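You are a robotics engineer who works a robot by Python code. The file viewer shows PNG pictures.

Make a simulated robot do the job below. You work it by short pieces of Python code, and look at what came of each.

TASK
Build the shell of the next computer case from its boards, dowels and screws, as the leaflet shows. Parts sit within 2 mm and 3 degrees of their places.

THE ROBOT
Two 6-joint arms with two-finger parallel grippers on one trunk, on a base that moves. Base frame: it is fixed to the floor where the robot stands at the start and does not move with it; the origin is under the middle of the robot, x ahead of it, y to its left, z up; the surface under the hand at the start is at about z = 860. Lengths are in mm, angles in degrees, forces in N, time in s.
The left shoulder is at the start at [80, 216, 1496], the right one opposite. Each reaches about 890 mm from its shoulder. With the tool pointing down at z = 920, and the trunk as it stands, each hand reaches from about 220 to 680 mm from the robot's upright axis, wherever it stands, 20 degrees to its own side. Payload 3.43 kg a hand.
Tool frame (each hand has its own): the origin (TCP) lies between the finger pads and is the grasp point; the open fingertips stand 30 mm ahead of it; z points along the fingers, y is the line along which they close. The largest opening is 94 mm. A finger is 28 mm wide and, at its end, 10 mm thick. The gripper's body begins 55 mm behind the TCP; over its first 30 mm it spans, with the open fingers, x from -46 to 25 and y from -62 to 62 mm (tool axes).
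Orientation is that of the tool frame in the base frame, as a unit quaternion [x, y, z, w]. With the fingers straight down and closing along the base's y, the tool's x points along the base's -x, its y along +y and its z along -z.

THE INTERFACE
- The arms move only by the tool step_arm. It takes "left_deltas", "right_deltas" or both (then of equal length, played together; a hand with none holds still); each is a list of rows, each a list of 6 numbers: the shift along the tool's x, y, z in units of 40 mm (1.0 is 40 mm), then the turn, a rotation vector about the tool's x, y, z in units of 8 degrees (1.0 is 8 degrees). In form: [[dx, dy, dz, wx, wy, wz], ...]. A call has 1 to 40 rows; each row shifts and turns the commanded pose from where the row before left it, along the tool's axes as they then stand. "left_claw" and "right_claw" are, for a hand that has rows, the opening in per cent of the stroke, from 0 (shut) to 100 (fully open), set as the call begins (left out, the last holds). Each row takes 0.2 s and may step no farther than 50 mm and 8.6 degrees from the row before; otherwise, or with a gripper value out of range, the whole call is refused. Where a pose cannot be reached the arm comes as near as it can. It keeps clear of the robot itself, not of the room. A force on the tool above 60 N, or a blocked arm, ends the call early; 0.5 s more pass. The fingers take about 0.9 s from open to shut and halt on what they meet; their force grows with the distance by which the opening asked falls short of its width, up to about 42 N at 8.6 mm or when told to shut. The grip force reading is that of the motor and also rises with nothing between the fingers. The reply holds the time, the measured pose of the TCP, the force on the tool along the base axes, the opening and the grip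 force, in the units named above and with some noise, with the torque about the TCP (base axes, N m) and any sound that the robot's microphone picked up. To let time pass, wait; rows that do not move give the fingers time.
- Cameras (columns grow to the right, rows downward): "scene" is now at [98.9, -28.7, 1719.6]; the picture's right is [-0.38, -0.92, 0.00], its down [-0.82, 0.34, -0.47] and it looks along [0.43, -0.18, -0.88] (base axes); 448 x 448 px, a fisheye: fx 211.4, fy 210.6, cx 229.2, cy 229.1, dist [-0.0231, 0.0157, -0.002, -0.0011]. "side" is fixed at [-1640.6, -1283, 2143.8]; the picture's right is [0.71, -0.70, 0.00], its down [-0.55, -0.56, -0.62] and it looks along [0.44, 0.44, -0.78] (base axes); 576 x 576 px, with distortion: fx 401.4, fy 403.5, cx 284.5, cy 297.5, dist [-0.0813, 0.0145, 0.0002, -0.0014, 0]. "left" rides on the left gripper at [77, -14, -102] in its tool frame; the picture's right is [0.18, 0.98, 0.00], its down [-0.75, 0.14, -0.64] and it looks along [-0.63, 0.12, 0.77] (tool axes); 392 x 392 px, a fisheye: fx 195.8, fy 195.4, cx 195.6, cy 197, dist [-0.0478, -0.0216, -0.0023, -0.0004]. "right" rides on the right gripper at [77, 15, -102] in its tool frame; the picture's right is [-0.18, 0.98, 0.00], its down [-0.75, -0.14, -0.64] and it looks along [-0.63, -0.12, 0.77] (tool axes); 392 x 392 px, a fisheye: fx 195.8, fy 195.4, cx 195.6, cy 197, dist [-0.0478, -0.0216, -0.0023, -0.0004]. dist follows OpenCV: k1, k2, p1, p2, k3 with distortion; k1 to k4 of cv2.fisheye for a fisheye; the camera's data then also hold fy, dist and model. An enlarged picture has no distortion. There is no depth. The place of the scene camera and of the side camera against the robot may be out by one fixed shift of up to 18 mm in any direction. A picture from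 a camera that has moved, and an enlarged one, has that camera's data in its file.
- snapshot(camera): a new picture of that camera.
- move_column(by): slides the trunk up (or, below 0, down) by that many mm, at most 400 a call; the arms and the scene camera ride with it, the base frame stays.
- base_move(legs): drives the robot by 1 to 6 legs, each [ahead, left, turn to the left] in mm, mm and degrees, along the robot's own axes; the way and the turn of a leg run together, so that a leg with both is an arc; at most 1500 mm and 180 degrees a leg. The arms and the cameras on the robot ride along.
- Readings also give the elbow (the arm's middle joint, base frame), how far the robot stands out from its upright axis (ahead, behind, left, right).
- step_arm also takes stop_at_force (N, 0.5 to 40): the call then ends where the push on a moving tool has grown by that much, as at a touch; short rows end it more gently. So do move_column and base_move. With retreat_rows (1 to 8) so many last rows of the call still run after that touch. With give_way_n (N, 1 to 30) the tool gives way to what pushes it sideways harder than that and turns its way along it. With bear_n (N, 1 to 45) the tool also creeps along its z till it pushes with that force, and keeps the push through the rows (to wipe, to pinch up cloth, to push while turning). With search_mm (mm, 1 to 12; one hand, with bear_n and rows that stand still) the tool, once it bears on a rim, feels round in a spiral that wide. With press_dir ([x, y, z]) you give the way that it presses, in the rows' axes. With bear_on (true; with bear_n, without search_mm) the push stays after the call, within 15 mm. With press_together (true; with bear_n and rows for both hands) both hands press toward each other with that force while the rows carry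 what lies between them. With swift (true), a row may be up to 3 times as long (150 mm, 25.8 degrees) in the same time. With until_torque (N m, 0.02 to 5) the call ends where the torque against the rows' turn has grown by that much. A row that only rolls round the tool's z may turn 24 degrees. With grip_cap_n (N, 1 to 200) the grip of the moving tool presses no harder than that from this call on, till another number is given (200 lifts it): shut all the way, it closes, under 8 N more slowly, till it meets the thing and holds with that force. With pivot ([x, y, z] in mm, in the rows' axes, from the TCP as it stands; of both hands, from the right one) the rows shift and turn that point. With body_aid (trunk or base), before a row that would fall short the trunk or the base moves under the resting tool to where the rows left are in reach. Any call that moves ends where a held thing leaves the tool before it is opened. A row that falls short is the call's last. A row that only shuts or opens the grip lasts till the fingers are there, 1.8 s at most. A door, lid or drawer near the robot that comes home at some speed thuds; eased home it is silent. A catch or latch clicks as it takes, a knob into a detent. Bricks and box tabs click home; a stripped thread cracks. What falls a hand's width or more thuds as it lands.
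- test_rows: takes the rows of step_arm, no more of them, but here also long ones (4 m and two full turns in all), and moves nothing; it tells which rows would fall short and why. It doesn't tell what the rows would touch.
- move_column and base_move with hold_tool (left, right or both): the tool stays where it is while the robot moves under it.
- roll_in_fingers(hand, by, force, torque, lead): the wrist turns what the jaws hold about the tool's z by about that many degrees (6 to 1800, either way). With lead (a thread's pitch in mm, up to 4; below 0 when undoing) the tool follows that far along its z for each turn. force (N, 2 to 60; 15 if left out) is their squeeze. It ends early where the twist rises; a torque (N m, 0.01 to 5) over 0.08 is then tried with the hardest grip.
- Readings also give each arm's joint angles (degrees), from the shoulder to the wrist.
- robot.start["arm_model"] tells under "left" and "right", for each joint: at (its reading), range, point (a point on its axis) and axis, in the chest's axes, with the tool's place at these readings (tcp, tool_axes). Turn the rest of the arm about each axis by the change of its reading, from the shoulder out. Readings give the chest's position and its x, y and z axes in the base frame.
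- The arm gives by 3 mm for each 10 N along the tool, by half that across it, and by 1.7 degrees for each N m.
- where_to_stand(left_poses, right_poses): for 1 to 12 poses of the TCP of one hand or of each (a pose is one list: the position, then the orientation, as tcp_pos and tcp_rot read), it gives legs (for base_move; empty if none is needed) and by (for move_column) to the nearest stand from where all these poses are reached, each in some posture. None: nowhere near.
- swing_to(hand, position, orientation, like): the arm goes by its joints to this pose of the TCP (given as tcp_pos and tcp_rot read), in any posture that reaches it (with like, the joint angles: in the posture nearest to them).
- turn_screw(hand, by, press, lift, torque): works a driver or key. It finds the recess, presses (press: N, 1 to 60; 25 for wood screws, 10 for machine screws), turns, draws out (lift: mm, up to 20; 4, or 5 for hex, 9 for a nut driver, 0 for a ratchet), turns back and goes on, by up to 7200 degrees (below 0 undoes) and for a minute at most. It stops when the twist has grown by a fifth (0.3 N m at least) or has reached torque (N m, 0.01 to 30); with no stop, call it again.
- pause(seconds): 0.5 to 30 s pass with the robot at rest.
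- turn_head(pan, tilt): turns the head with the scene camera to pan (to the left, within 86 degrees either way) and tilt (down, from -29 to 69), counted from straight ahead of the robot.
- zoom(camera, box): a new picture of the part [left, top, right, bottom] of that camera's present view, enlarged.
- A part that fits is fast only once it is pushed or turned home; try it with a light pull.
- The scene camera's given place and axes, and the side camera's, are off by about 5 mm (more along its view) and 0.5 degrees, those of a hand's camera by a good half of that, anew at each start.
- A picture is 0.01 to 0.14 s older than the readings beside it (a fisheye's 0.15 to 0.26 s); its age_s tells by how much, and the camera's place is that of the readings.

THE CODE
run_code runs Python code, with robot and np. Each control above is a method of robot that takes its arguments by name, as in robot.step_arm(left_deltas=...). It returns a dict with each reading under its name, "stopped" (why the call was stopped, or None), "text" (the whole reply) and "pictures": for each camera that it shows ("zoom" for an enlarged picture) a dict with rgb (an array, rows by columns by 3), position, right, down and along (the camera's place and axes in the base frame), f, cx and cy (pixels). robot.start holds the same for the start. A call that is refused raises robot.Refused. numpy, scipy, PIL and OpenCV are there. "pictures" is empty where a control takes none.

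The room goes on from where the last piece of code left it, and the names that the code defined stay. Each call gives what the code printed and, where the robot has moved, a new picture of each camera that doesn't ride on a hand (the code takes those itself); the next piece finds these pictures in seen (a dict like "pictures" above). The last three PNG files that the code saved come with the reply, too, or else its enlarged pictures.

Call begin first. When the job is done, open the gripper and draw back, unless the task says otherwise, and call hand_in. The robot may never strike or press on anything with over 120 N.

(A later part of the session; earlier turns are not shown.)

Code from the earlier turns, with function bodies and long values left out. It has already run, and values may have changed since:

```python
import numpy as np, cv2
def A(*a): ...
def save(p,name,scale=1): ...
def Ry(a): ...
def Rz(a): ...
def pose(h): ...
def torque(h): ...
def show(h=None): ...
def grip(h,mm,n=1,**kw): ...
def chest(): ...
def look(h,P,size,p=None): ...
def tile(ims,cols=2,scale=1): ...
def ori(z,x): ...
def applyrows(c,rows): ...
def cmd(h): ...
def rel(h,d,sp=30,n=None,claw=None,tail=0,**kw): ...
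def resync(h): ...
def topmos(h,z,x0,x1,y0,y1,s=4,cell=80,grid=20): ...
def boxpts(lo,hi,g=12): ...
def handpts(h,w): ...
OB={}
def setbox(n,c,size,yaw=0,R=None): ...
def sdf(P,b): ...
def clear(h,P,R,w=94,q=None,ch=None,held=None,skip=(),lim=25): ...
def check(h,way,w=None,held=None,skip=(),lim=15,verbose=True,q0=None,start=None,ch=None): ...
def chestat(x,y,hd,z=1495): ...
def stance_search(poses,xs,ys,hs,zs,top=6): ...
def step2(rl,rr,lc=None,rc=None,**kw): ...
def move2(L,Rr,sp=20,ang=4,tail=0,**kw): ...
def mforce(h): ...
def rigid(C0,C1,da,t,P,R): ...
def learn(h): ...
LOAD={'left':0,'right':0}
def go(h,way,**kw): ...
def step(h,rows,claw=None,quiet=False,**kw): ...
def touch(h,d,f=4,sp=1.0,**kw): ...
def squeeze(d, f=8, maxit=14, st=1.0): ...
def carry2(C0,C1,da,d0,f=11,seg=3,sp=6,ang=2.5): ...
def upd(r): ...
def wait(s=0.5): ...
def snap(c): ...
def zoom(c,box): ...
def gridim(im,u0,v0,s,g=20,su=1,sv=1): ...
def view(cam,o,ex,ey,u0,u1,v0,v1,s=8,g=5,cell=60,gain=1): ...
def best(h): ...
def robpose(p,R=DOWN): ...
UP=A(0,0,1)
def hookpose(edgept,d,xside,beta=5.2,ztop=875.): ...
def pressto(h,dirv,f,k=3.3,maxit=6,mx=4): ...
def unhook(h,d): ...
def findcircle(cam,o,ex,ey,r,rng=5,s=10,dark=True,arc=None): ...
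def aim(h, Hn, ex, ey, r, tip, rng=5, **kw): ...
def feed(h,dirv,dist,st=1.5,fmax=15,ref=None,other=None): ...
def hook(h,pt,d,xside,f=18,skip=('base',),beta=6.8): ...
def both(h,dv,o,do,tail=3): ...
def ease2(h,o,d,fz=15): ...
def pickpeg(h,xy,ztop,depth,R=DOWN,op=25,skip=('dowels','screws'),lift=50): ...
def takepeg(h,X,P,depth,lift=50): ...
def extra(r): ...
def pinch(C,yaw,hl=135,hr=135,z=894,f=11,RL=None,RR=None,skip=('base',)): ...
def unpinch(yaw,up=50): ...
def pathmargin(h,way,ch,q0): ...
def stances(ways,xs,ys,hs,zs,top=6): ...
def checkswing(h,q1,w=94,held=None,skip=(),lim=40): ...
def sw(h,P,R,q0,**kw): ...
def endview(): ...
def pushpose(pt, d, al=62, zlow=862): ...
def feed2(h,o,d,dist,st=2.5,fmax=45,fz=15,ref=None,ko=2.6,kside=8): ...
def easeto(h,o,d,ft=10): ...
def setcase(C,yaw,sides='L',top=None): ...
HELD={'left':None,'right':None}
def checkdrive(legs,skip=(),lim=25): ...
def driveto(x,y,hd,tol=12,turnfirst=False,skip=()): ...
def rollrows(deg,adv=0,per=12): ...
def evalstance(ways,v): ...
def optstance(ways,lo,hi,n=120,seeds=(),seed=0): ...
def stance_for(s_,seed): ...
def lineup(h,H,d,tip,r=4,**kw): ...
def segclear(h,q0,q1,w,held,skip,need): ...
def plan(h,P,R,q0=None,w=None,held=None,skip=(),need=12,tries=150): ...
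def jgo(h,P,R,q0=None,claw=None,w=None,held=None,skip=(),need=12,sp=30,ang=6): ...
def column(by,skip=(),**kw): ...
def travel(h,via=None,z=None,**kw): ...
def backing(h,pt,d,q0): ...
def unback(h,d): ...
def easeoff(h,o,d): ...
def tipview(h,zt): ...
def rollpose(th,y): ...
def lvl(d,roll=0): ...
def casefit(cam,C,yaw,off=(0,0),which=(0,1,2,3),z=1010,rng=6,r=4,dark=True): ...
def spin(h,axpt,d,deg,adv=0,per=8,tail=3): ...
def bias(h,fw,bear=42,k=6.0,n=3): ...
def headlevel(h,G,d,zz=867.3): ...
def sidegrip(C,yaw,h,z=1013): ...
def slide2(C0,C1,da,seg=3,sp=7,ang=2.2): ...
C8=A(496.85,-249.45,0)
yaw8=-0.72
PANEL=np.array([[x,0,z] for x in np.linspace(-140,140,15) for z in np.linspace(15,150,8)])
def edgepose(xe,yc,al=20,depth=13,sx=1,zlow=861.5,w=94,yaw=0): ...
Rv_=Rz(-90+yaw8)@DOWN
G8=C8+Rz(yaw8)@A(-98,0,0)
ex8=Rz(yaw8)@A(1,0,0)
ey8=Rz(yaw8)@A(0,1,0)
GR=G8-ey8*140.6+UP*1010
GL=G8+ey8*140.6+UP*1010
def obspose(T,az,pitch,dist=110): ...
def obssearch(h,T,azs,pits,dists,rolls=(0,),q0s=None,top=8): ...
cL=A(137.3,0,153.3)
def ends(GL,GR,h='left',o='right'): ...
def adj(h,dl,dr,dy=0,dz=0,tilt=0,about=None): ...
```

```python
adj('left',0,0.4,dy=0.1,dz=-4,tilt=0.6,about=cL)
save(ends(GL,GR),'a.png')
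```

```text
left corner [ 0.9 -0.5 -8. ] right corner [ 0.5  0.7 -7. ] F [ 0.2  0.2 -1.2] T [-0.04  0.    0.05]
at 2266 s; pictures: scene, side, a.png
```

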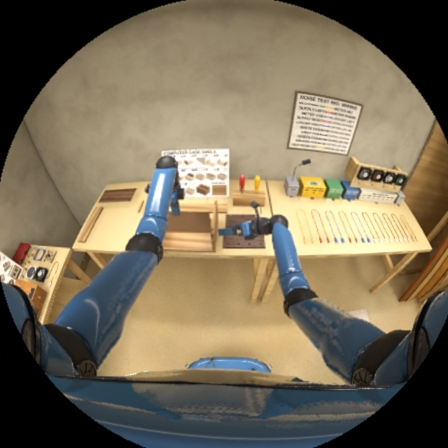

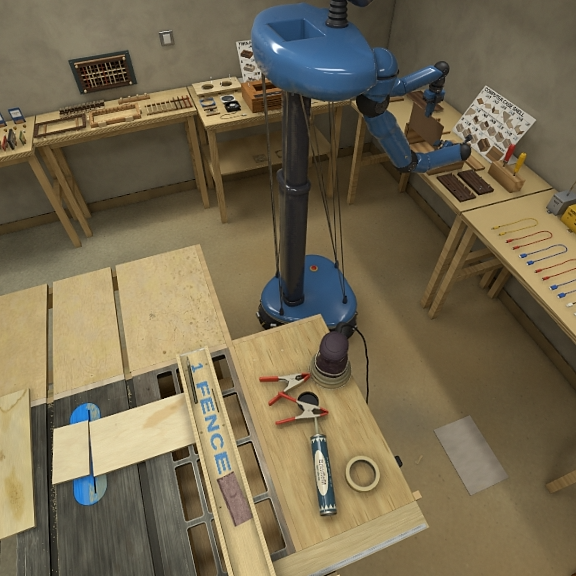

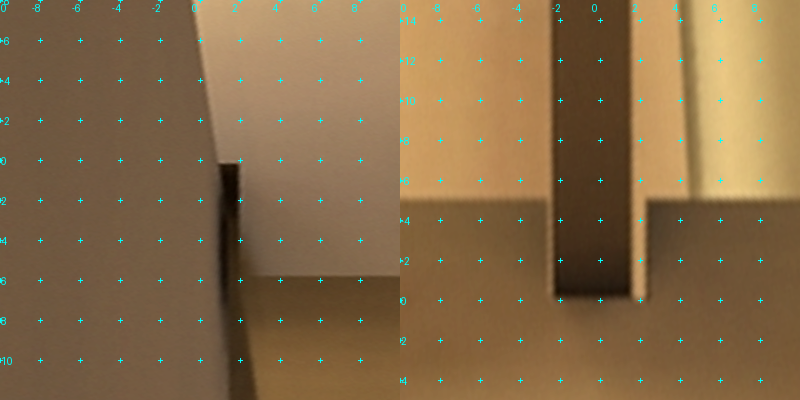

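```python
def lowerpanel(h,total,st=20):
    for i in range(int(np.ceil(total/st))):
        r=rel(h,-UP*total/np.ceil(total/st),sp=4,stop_at_force=4,tail=3); f=mforce(h); print('  z %.1f'%pose(h)[0][2],f.round(1),torque(h).round(2))
        if r['stopped']: return False
        s=A(f[0],f[1],0)
        if np.linalg.norm(s)>1: rel(h,np.clip(s/4,-0.6,0.6),tail=1)
    return True
ok=lowerpanel('left',120)
if ok: touch('left',[0,0,-12],f=3,sp=1.0)
save(tile([look('scene',G8+UP*950,380),view('right',GR,-ex8,-UP,-10,10,-15,5,s=20,g=2,gain=1.3)]),'a.png')
```

```text
z 1131.1 [ 0.3  0.  -1.3] [-0.04 -0.05  0.05]
  z 1111.4 [-0.  -1.1 -0.7] [-0.09  0.03  0.02]
  z 1089.8 [ 0.2  0.2 -1.1] [-0.08 -0.    0.02]
  z 1070.8 [ 0.9 -0.9 -0.7] [-0.03 -0.09  0.02]
  z 1050.3 [ 0.1 -0.1 -1.2] [-0.02  0.01  0.01]
  z 1031.3 [-0.2 -0.  -1.9] [ 0.02 -0.02 -0.02]
  touch left stopped in row 7 ( [ 399.6 -249.7 1029.6] [ 0.9  0.1 -2.5]
at 2280 s; pictures: scene, side, a.png
```

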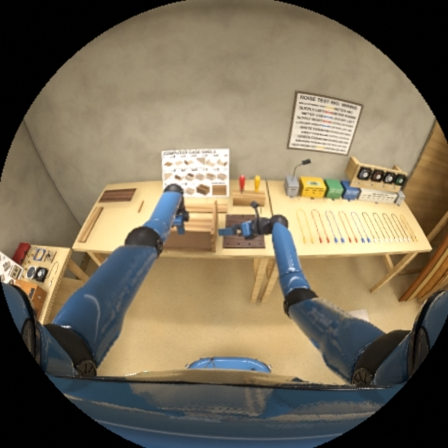

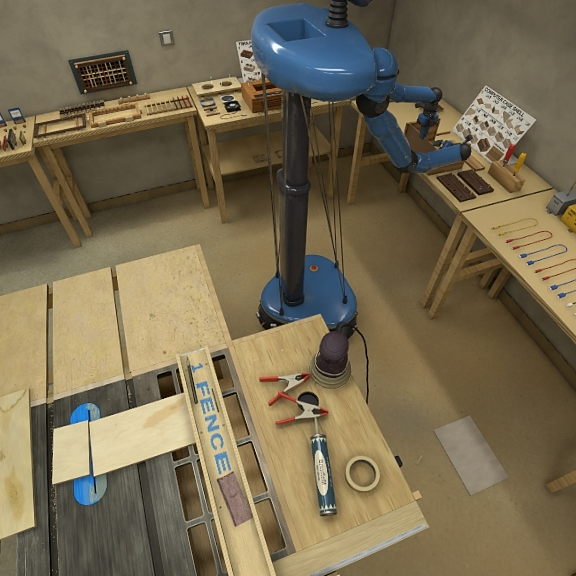

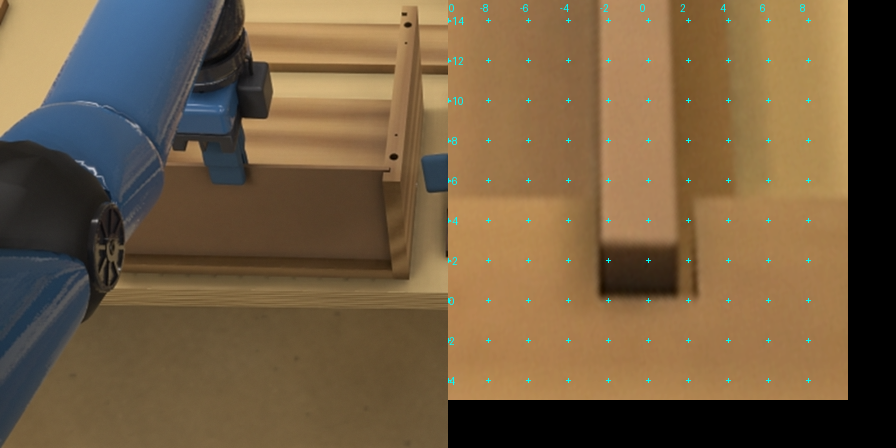

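```python
print(cmd('left')[0]); resync('left')
for i in range(6):
    rel('left',-UP*0.9,tail=3); print(pose('left')[0].round(1),mforce('left').round(1))
    if mforce('left')[2]>0.2: break
grip('left',22,n=2); HELD['left']=None; LOAD['left']=0
rel('left',UP*45,sp=8,tail=1); setbox('panel1',G8+UP*942,[4,280,134],yaw8)
save(tile([view('right',GR,-ex8,-UP,-10,10,-15,5,s=20,g=2,gain=1.3),view('left',GL,-ex8,-ey8,-10,10,-8,12,s=20,g=2,gain=1.3),look('scene',G8+UP*950,380)],3),'a.png')
```

```text
[ 399.65 -250.18 1029.6 ]
[ 399.6 -250.  1026.3] [ 0.  -0.6 -0.8]
[ 398.4 -248.7 1026.1] [ 0.   0.  -1.2]
[ 398.7 -248.9 1025.9] [-0.   0.   0.9]
at 2286 s; pictures: scene, side, a.png
```

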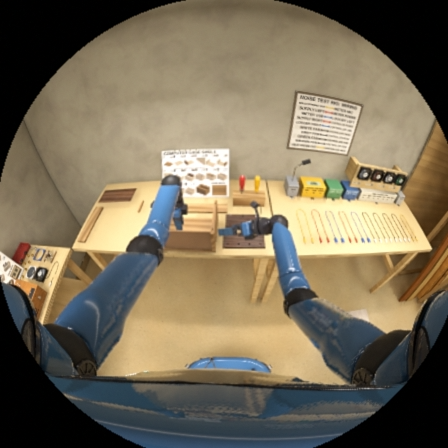

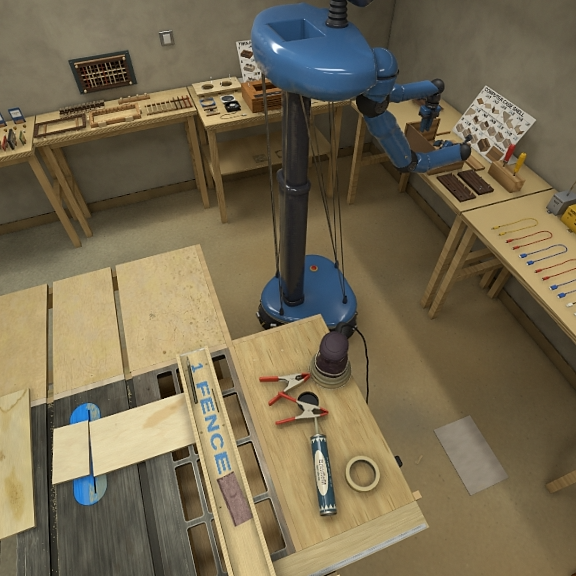

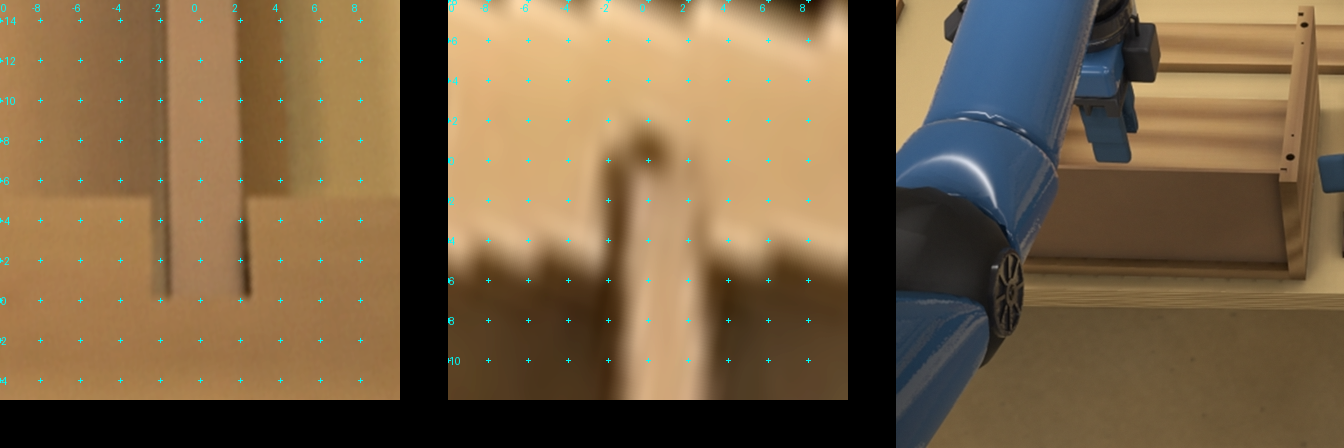

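```python
P,R=cmd('left'); go('left',[(P+UP*20,R)]); travel('left',z=1170)
P,R=cmd('right'); go('right',[(P-R[:,2]*30+UP*20,R)]); travel('right',z=1200)
Pe,Re=edgepose(757,335,al=14,depth=14,zlow=861)
wayP=[('left',[(Pe+A(-60,0,40),Re),(Pe,Re),(Pe+A(-30,0,120),Re)],[[0,10,90,0,-30,-90]])]
for v in ((10,60,0,1380),(10,20,0,1360),(10,0,0,1340),(10,60,0,1340)):
    m,Q=evalstance(wayP,v); print(v,m,None if Q is None else [q.round(0) for q in Q[0]])
driveto(-150,30,0); driveto(10,30,0)
save(topmos('scene',879,720,930,170,510,s=3.2,grid=10),'a.png')
```

```text
left path margin 19, end [ -1.  52.  43.  -2. -96. -91.] {}
  jgo left 2 pts; q [  0.  -4. 136.  -0. -87.   0.] err [ 0.3 -0.1 -0.8]
  right path margin 27, end [ -1.  28.  71.  56. -76. 145.] {}
  jgo right 2 pts; q [ -0.   0. 138.  -0. -93.   0.] err [ 0.7 -1.7 -0.1]
(10, 60, 0, 1380) 4.5289451231124715 [array([   8.,    8.,   86.,   24.,  -20., -115.]), array([   8.,    8.,   86.,   24.,  -20., -115.]), array([   7.,   20.,   62.,   48.,  -10., -139.]), array([   8.,   14.,   93.,   14.,  -32., -104.])]
(10, 20, 0, 1360) 10.386426545291677 [array([  14.,   10.,   88.,   33.,  -25., -123.]), array([  14.,   10.,   88.,   33.,  -25., -123.]), array([  12.,   20.,   65.,   50.,  -15., -142.]), array([  13.,   16.,   94.,   22.,  -36., -111.])]
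(10, 0, 0, 1340) 14.462534324264766 [array([  16.,   11.,   90.,   34.,  -30., -124.]), array([  16.,   11.,   90.,   34.,  -30., -124.]), array([  14.,   21.,   69.,   46.,  -19., -138.]), array([  15.,   17.,   95.,   24.,  -40., -113.])]
(10, 60, 0, 1340) 11.001509870660232 [array([   8.,    8.,   93.,   18.,  -27., -108.]), array([   8.,    8.,   93.,   18.,  -27., -108.]), array([   7.,   19.,   72.,   26.,  -16., -117.]), array([   8.,   15.,   98.,   12.,  -38., -102.])]
  base [-145.8   28.6    0. ]
  base [ 8.6 28.7  0. ]
at 2306 s; pictures: scene, side, a.png
```

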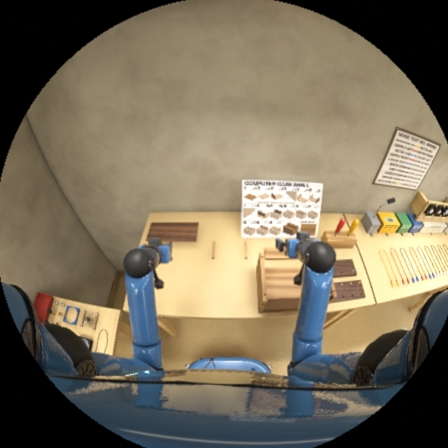

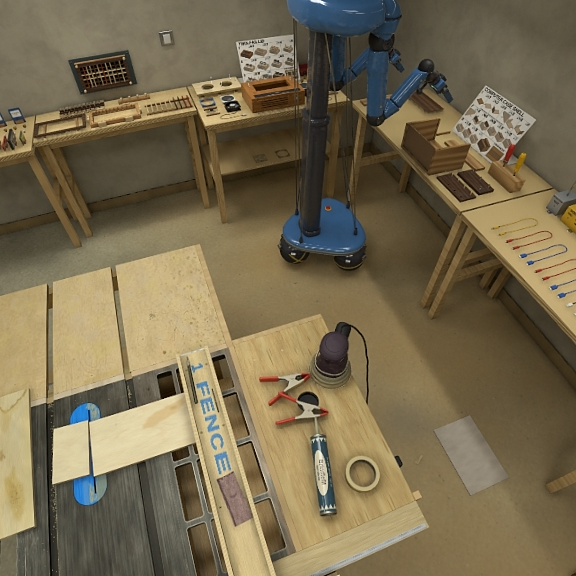

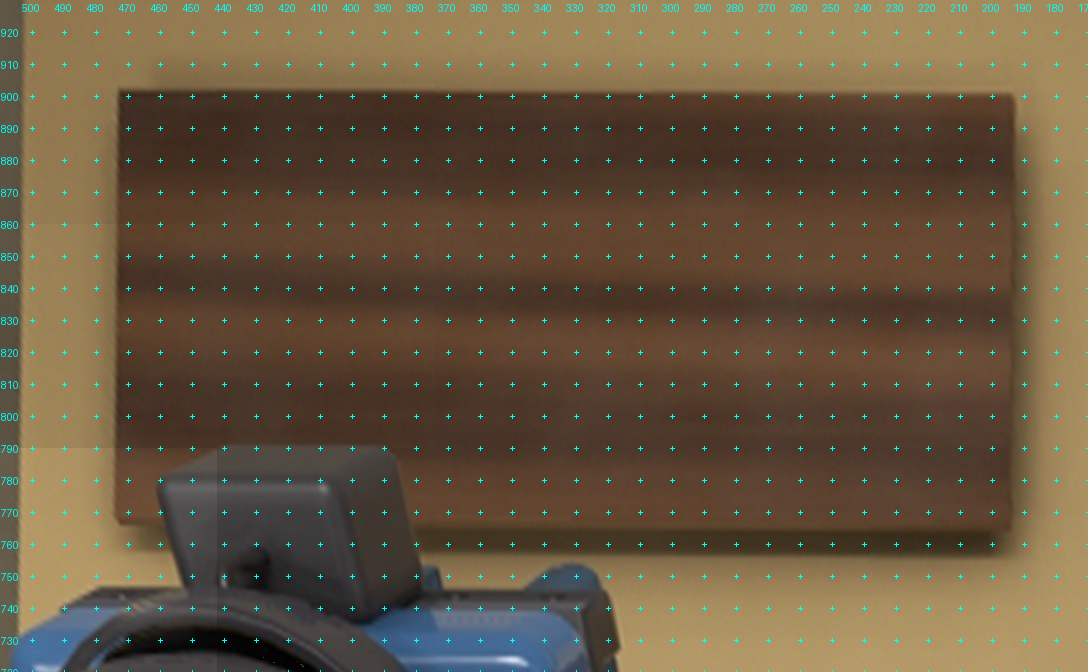

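```python
jgo('right',*robpose([520,-215,1260],ori([1,0,-0.5],[-1,0,-1])),[0,0,138,0,-90,0])
column(1355-chest()[0][2])
Pe,Re=edgepose(757.5,333.7,al=14,depth=14,yaw=-0.2,zlow=861)
jgo('left',Pe+A(-60,0,40),Re,[14,10,88,33,-25,-123],claw=100)
go('left',[(Pe+A(-28,0,8),Re)],sp=10,skip=('panelF',),stop_at_force=5)
touch('left',[0,0,-14],f=2,sp=1.0); Pt=pose('left')[0]; print(Pt-Pe, cmd('left')[0]-Pe)
rel('left',[12,0,0.3],sp=2,tail=3); P,R=best('left'); print(P-Pe,mforce('left'))
tip=P+R@A(14,-47,30); print(tip)
save(tile([look('left',tip,40),view('left',A(tip[0],tip[1],860),A(1,0,0),A(0,0,-1),-30,30,-30,5,s=10)]),'a.png')
save(topmos('left',878,730,910,170,500,s=3,grid=10),'b.png')
```

```text
jgo right 2 pts; q [  0.  -2. 142.   0. -76.  -0.] err [-2.1 -1.4 -1.2]
  chest [  10.2    30.76 1356.5 ] None 
  jgo left 2 pts; q [  13.    9.   89.   30.  -25. -120.] err [ 0.3 -0.  -1.8]
  left path margin 43, end [  12.   14.   76.   38.  -19. -129.] {'tips-table': 9.1, 'fingers-table': 11.6}
  touch left stopped in row 11  [725.3 333.2 922.4] [0.3 0.3 1.4] 
[-28.42  -0.51  -1.16] [-27.69   0.36  -1.16]
[-14.97   0.48  -0.83] [-0.31 -1.32  0.81]
[756.69 347.97 869.87]
at 2322 s; pictures: scene, side, a.png, b.png
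```

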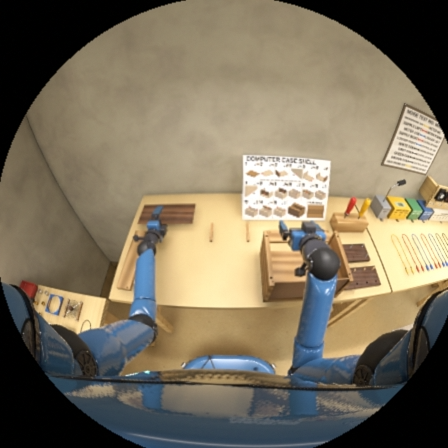

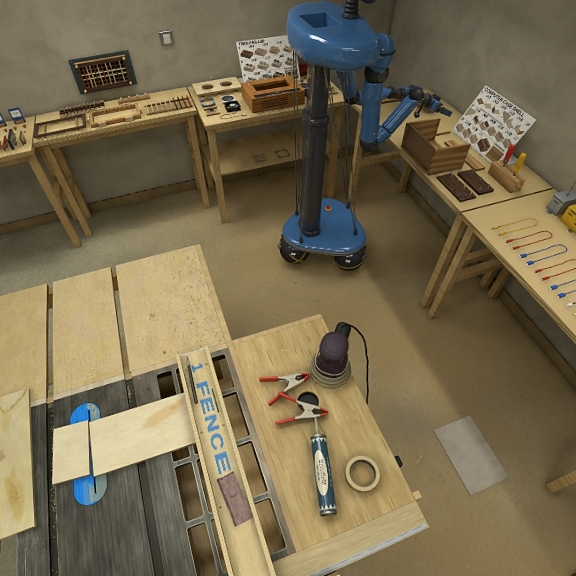

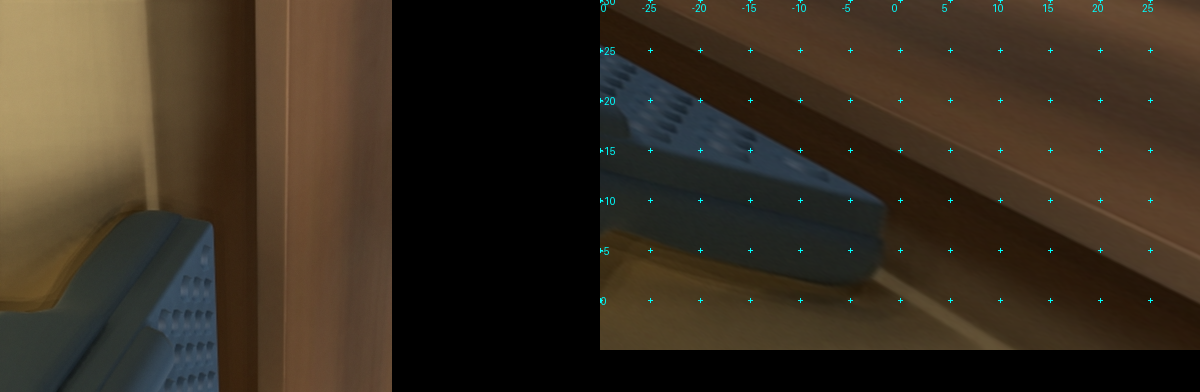

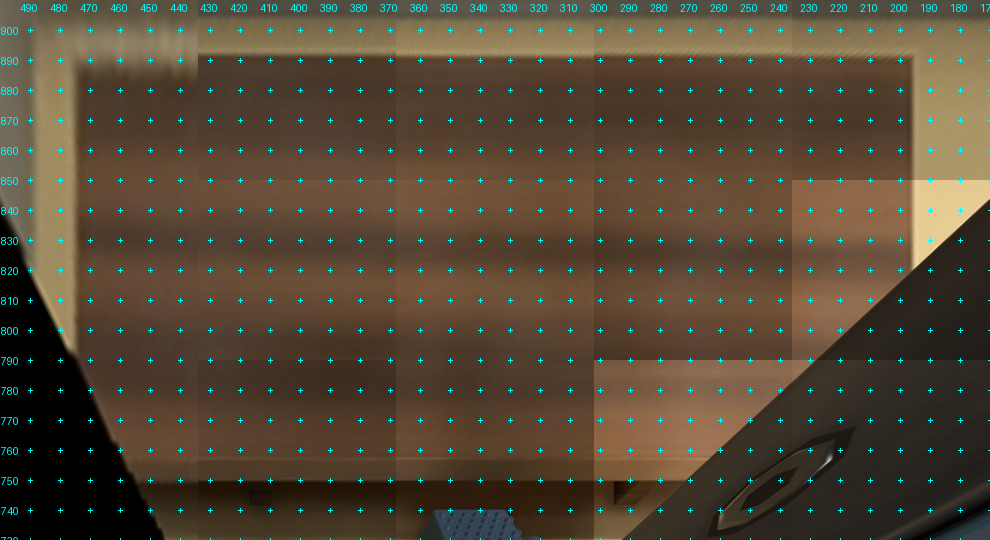

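```python
rel('left',[16,0.7,0.1],sp=2,tail=3); P,R=best('left'); print(P-Pe,mforce('left'))
for w in (86,76,64,52,40):
    rel('left',A(-0.5,0,0),claw=w/0.94,n=1)
im0=look('scene',A(820,335,880),330)
for w in (30,20,11):
    rel('left',A(-1.2,0,-1.8),claw=w/0.94,n=1)
grip('left',0,n=3); wait(); show('left')
P,R=best('left')
save(tile([im0,look('left',P+R@A(14,0,30),70),look('scene',A(820,335,880),330)],3),'a.png')
```

```text
[ 0.09  1.99 -0.69] [-3.12 -0.35  3.72]
left P [747.4 335.6 915.4] x [ 0.003  1.    -0.   ] z [ 0.97  -0.003 -0.244] F [0.6 0.5 0.1] T [0.02 0.08 0.01] w 3.5 g 41.9 q [  11   19   67   46  -15 -138]
at 2334 s; pictures: scene, side, a.png
```

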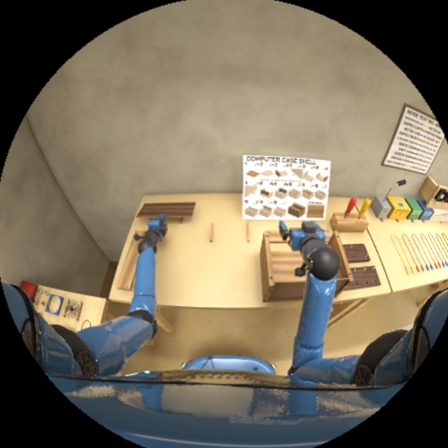

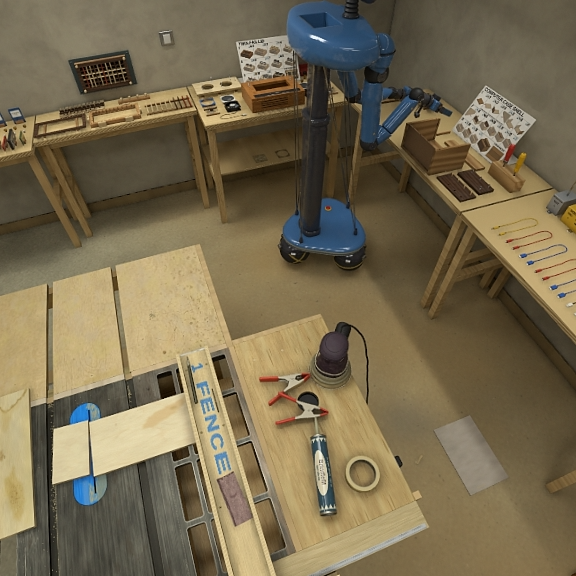

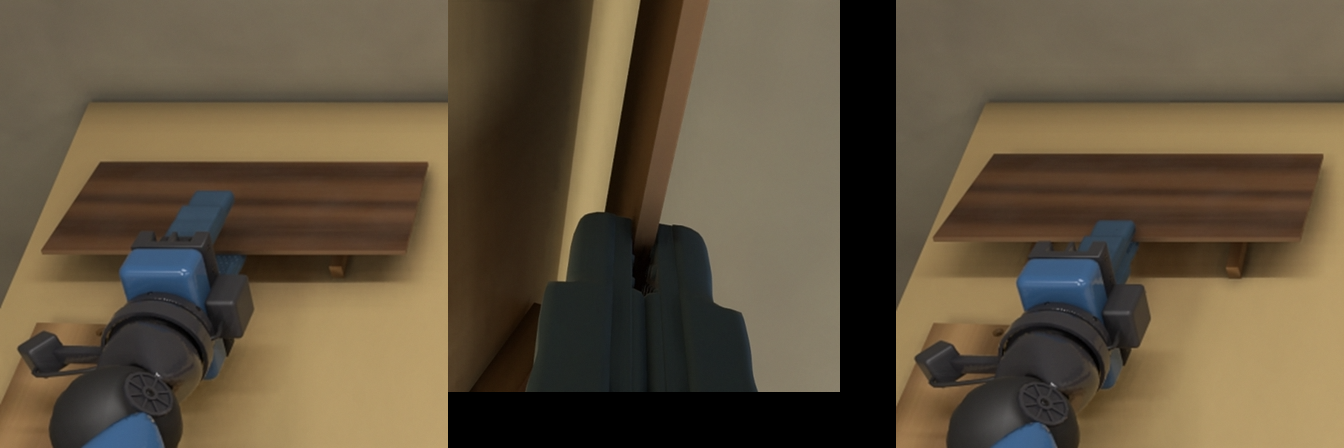

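```python
OB.pop('panelF'); setbox('battenF',(825,335,867),[130,175,14]); HELD['left']=PANEL; LOAD['left']=1.5
rel('left',[-12,0,25],sp=5,stop_at_force=6,tail=1); 
P,R=cmd('left'); go('left',[(P+A(-100,-80,140),Ry(14)@R)],held=PANEL,sp=14); show('left')
column(1496-chest()[0][2]); travel('right',z=1170)
G9=C8+Rz(yaw8)@A(98,0,0); GR=G9-ey8*140.6+UP*1010; GL=G9+ey8*140.6+UP*1010
driveto(-107,-470,0,tol=5)
jgo('left',G9+UP*1190,Rv_,[0,53,58,0,-111,-90],held=PANEL,sp=20,ang=4); show('left')
Po,Ro=obspose(GR,70,30,110); Ro=Ro@Rz(36)
jgo('right',Po,Ro,[-4,30,61,57,-70,140],claw=100)
P,R=best('left')
save(view('scene',P-R[:,1]*2,-R[:,0],R[:,2],-160,160,-10,200,s=3.5,g=10),'b.png')
save(tile([view('left',P+R@A(140,0,150),R[:,1],-R[:,0],-15,15,-20,20,s=12),view('right',GR,-ex8,-UP,-20,20,-55,10,s=8)]),'a.png')
```

```text
left path margin 27, end [  2.  10. 120.   2. -68. -91.] {}
left P [ 637.6  255.  1082.5] x [0.    1.    0.002] z [ 0.883  0.001 -0.469] F [ 0.1 -0.  -0.6] T [-0.    0.11 -0.02] w 3.5 g 42.4 q [  2  10 120   1 -67 -91]
  chest [   9.77   31.23 1494.9 ] None 
  jgo right 2 pts; q [ -0.  -4. 136.  -0. -87.   0.] err [-0.9  0.7  1.5]
  base [-105.1 -472.9   -0.2]
  jgo left 2 pts; q [   1.   53.   59.    0. -112.  -91.] err [-1.8  2.8 -0.9]
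left P [ 593.1 -247.8 1189.1] x [ 0.009  1.    -0.001] z [ 0.002 -0.001 -1.   ] F [-0.   0.1 -1.1] T [-0.04  0.    0.  ] w 3.5 g 41.8 q [   1   53   59    0 -112  -91]
  jgo right 2 pts; q [ -5.  30.  61.  57. -69. 140.] err [ 1.4  0.6 -0.2]
at 2358 s; pictures: scene, side, b.png, a.png
```

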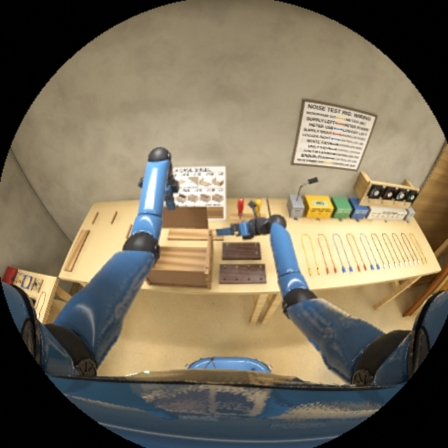

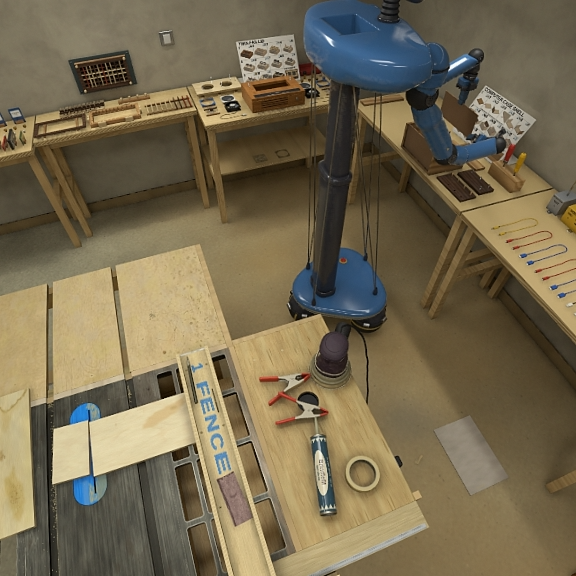

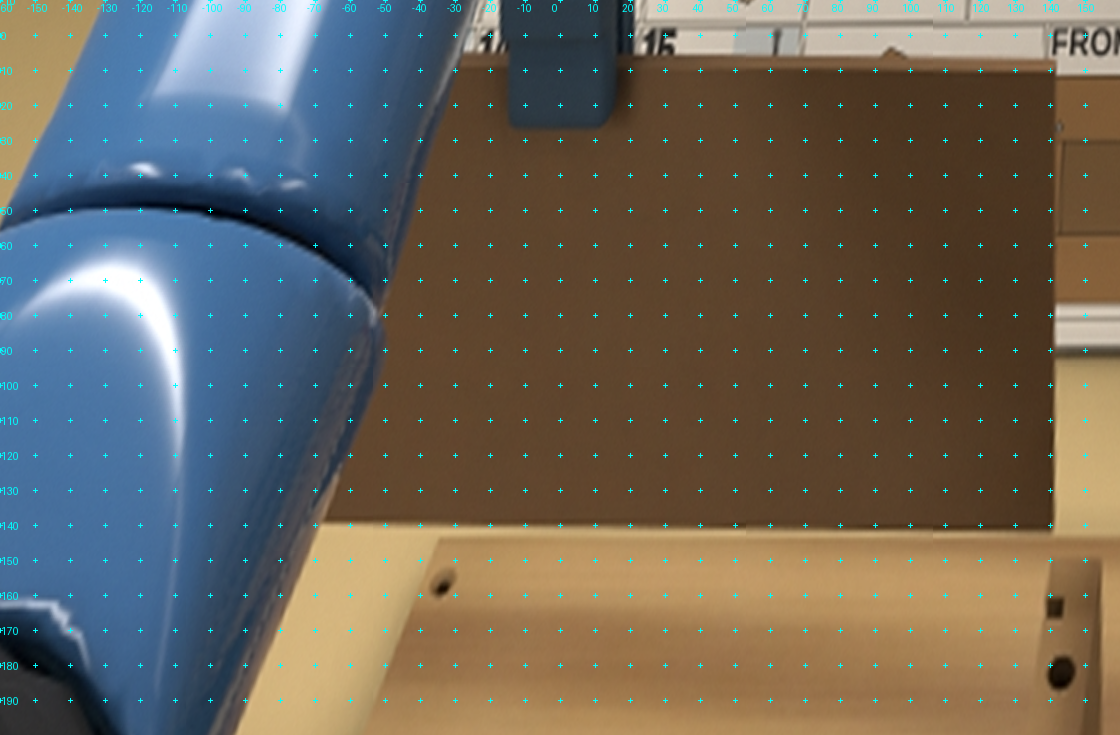

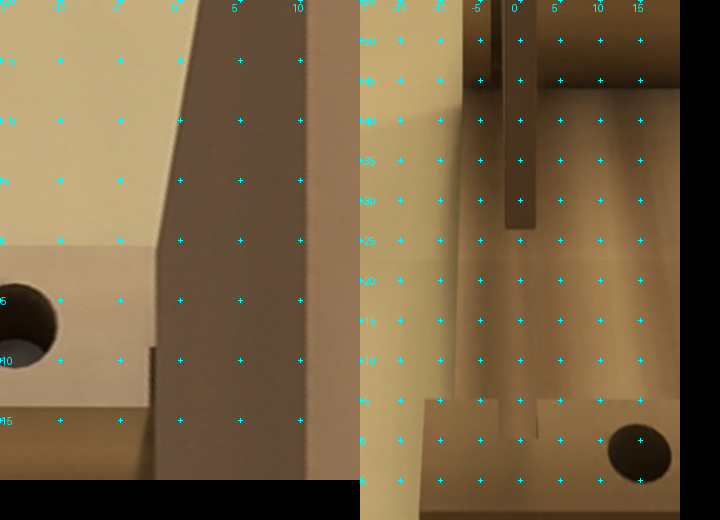

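```python
cL=A(139.2,0,152.3); cR=A(-140.8,0,154)
adj('left',0,0,tilt=-1.9,about=A(0,0,153))
P,R=best('left'); rel('left',GL-ey8*2.5+UP*3.5-(P+R@cL),sp=4,tail=2)
save(ends(GL,GR),'a.png')
```

```text
left corner [-0.8 -3.   2.3] right corner [ 0.2 -1.6 10.7] F [ 0.3 -0.2 -1.5] T [ 0.02  0.03 -0.01]
at 2362 s; pictures: scene, side, a.png
```

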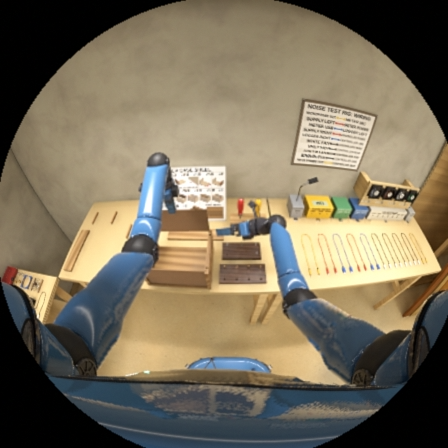

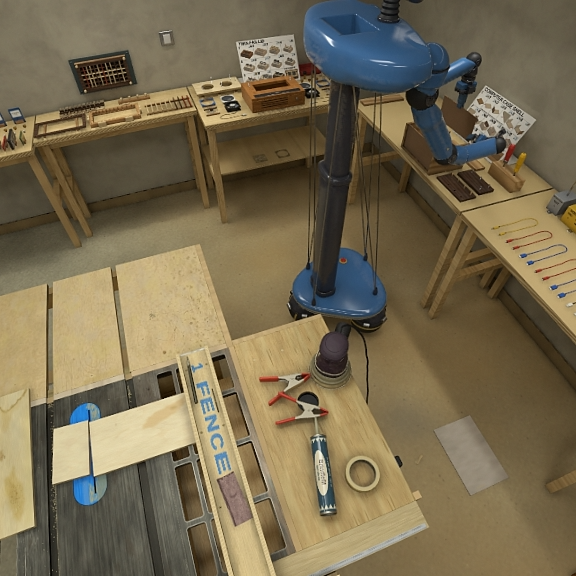

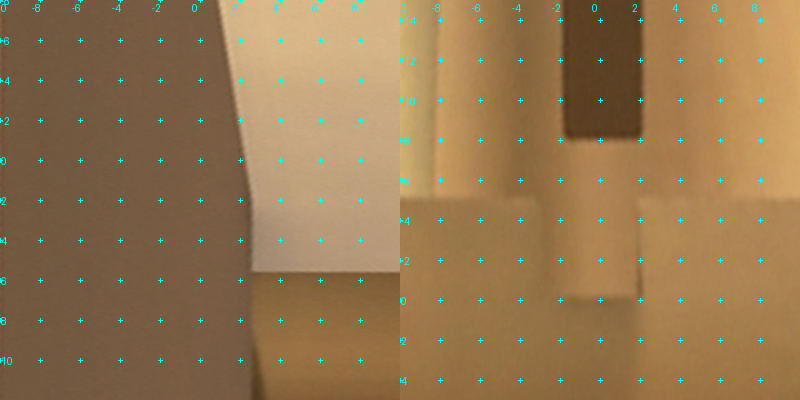

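```python
adj('left',1.1,0.5,dy=0.3)
save(ends(GL,GR),'a.png')
```

```text
left corner [ 0.2 -1.7  1.8] right corner [ 1.2 -0.3 10.3] F [ 0.4 -0.3 -1.3] T [ 0.01  0.   -0.01]
at 2364 s; pictures: scene, side, a.png
```

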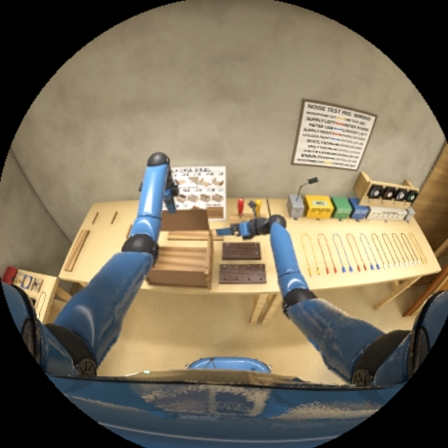

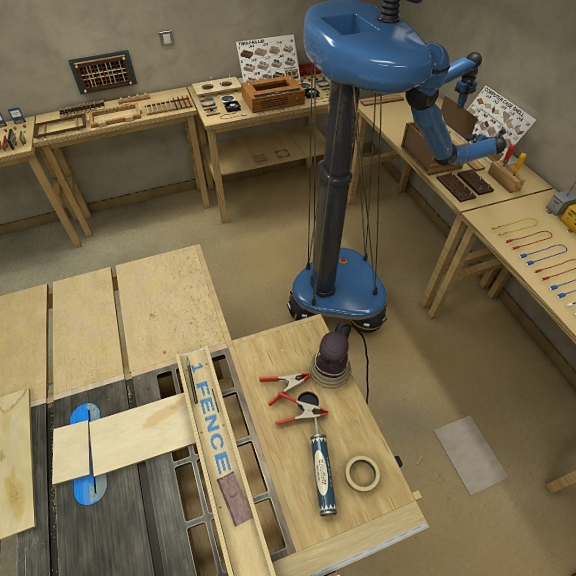

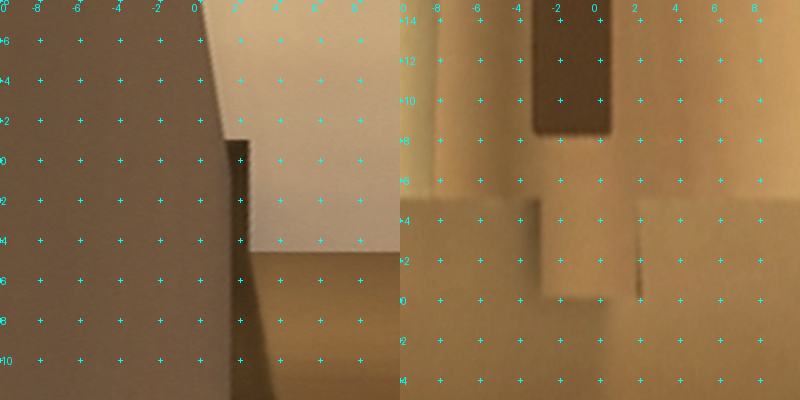

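```python
adj('left',-0.4,-0.9,dz=-4.5)
save(ends(GL,GR),'a.png')
```

```text
left corner [-0.4 -1.4 -0.9] right corner [ 0.4 -0.1  7. ] F [ 0.2 -0.2 -1.1] T [-0.02 -0.03  0.01]
at 2365 s; pictures: scene, side, a.png
```

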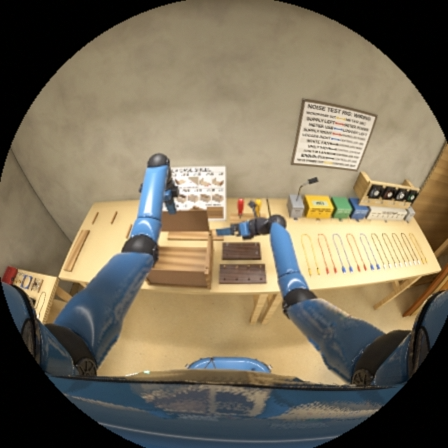

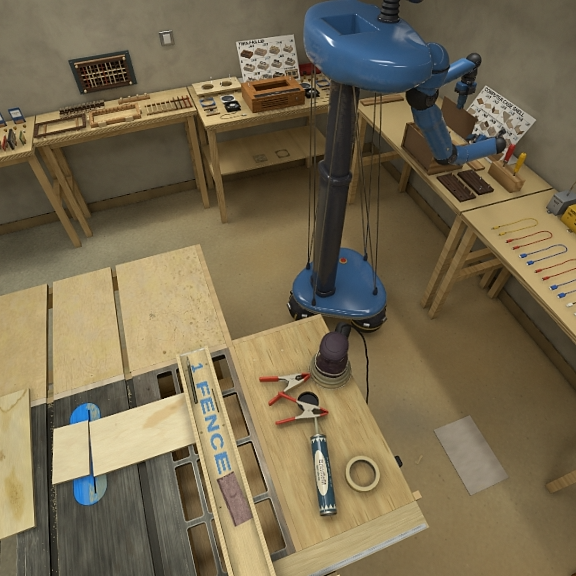

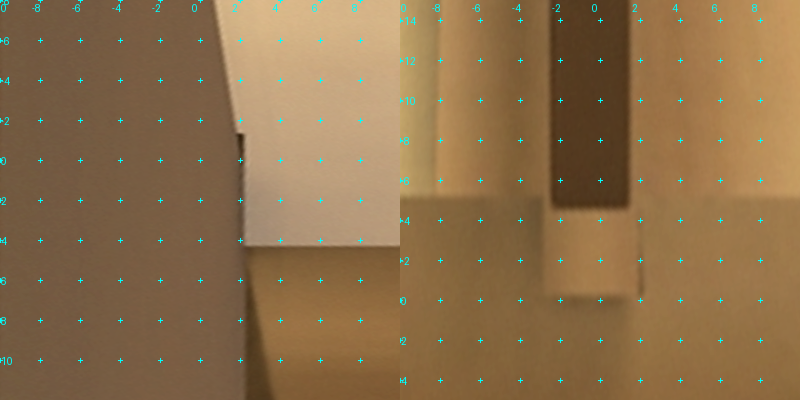

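```python
adj('left',0,0,dy=0.5,dz=-2.5,tilt=1.0,about=cL)
save(ends(GL,GR),'a.png')
```

```text
left corner [-0.5 -1.  -2.7] right corner [-0.5  0.2  0.9] F [0.2 2.1 1.7] T [-0.09 -0.04 -0.04]
at 2367 s; pictures: scene, side, a.png
```

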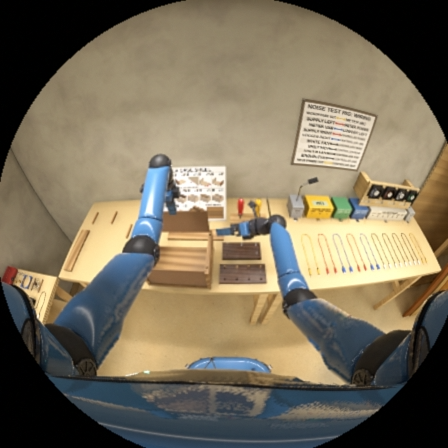

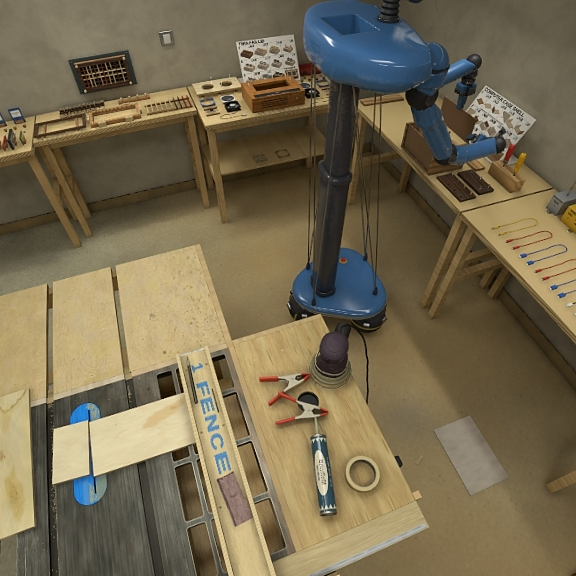

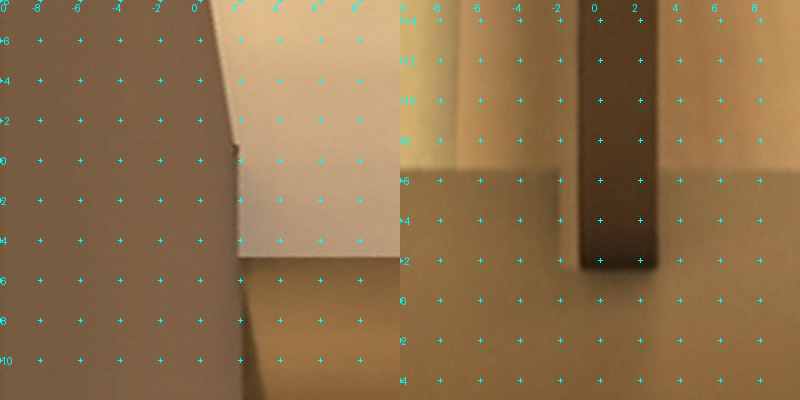

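```python
adj('left',0.3,0.8,dy=0.4,dz=0.6)
save(ends(GL,GR),'a.png')
```

```text
left corner [-0.4 -0.9 -3. ] right corner [-0.4  0.3  0.9] F [0.1 1.3 1.1] T [-0.08  0.01 -0.01]
at 2368 s; pictures: scene, side, a.png
```

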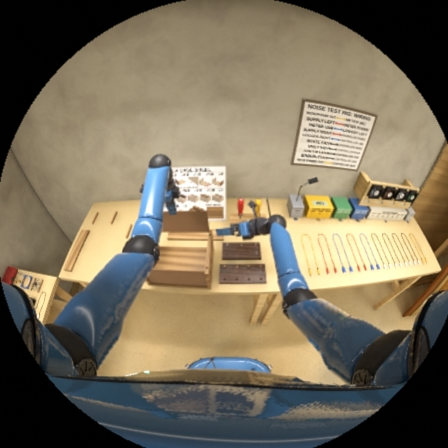

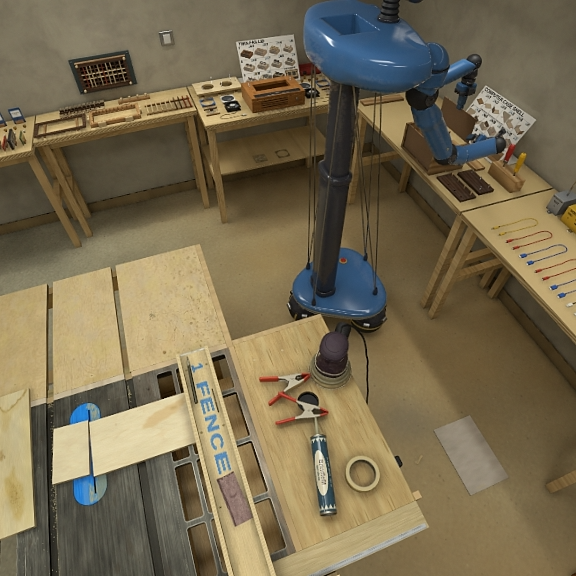

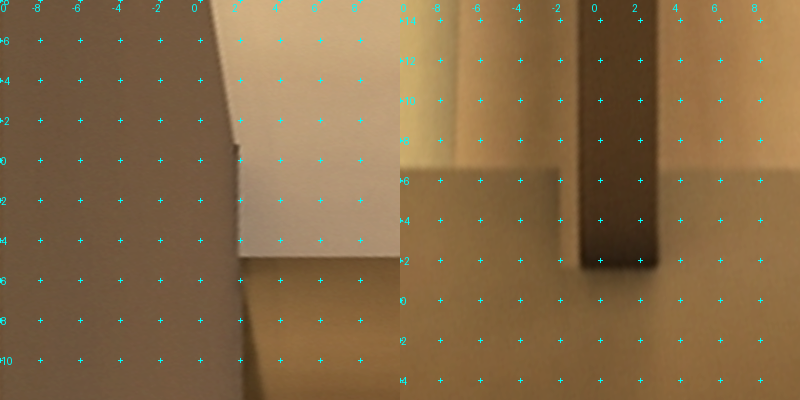

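```python
adj('left',0,0.2,dy=0.2,dz=0,tilt=-0.55,about=cL)
save(ends(GL,GR),'a.png')
```

```text
left corner [ 0.6 -0.5 -2.2] right corner [1.2 0.7 3.6] F [-0.1 -0.4 -1.4] T [-0.03  0.05  0.01]
at 2370 s; pictures: scene, side, a.png
```

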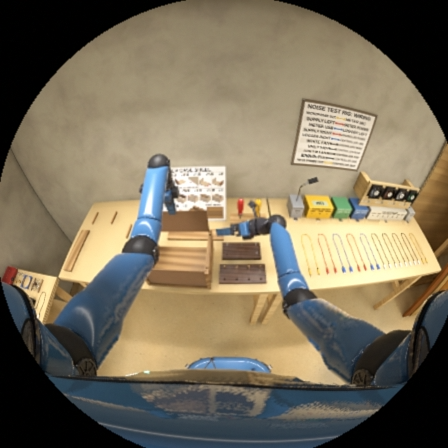

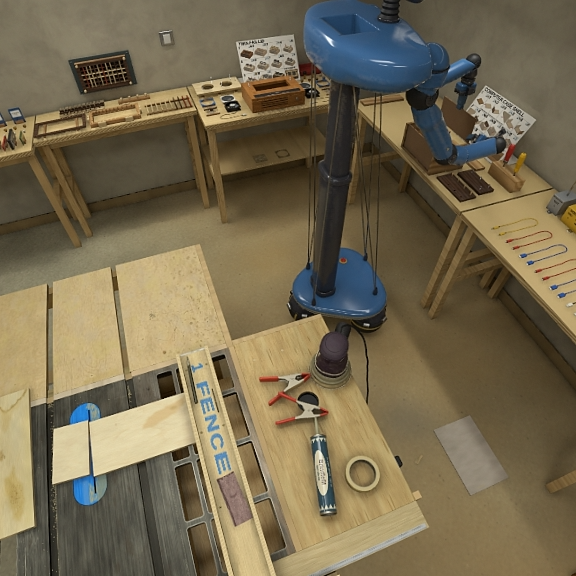

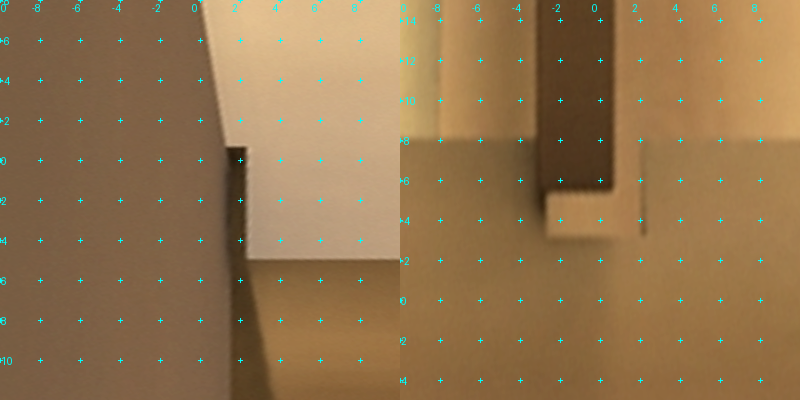

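```python
adj('left',-0.1,-0.6,dy=0.1,dz=-1.0,tilt=0.55,about=cL)
save(ends(GL,GR),'a.png')
```

```text
left corner [ 0.1 -1.3 -3.5] right corner [ 0.3 -0.1  1.7] F [0.  1.  1.2] T [-0.19 -0.02  0.02]
at 2371 s; pictures: scene, side, a.png
```

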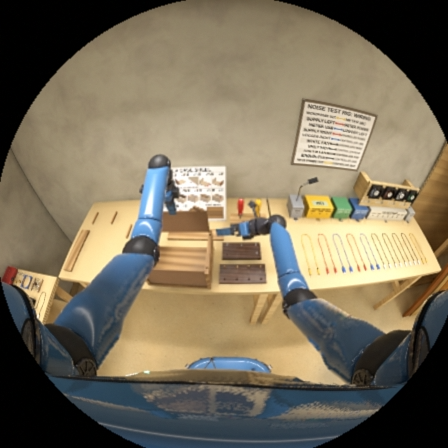

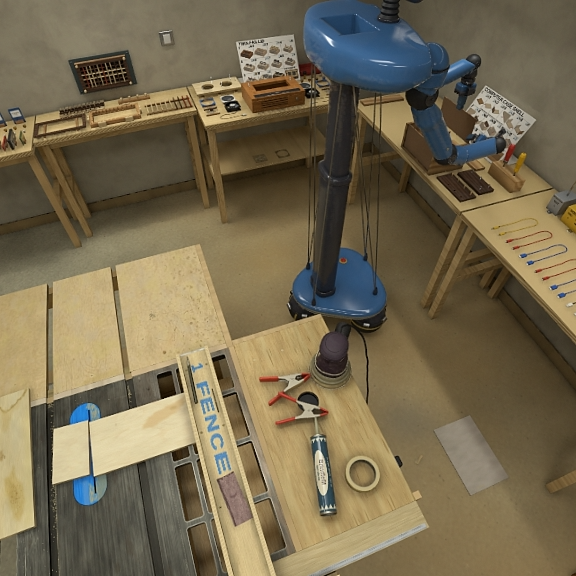

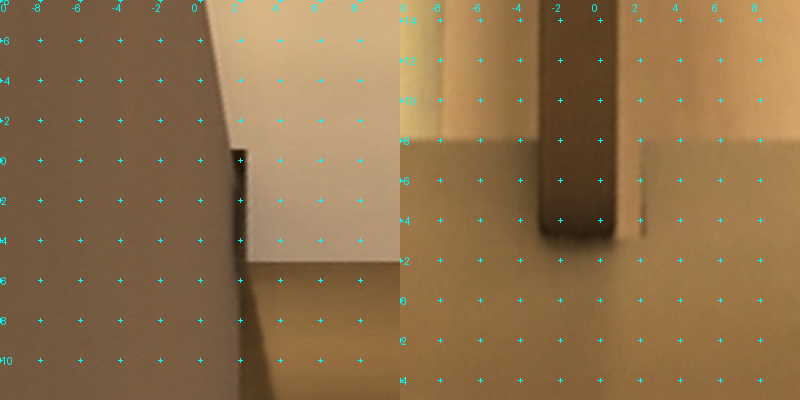

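```python
for i in range(5):
    adj('left',0,-0.5,dy=0.35); f=mforce('left'); T=torque('left'); print(f.round(1),T.round(2))
    if f[2]<-0.5: break
save(ends(GL,GR),'a.png')
```

```text
[0.3 0.7 1.3] [-0.32 -0.    0.19]
[0.2 0.4 0.9] [-0.25 -0.05  0.2 ]
[-0.2 -0.7 -1.1] [-0.26  0.07  0.07]
  left corner [ 1.2 -0.5 -4. ] right corner [0.5 0.8 1. ] F [-0.5 -1.5 -1.6] T [-0.22  0.1   0.09]
at 2374 s; pictures: scene, side, a.png
```

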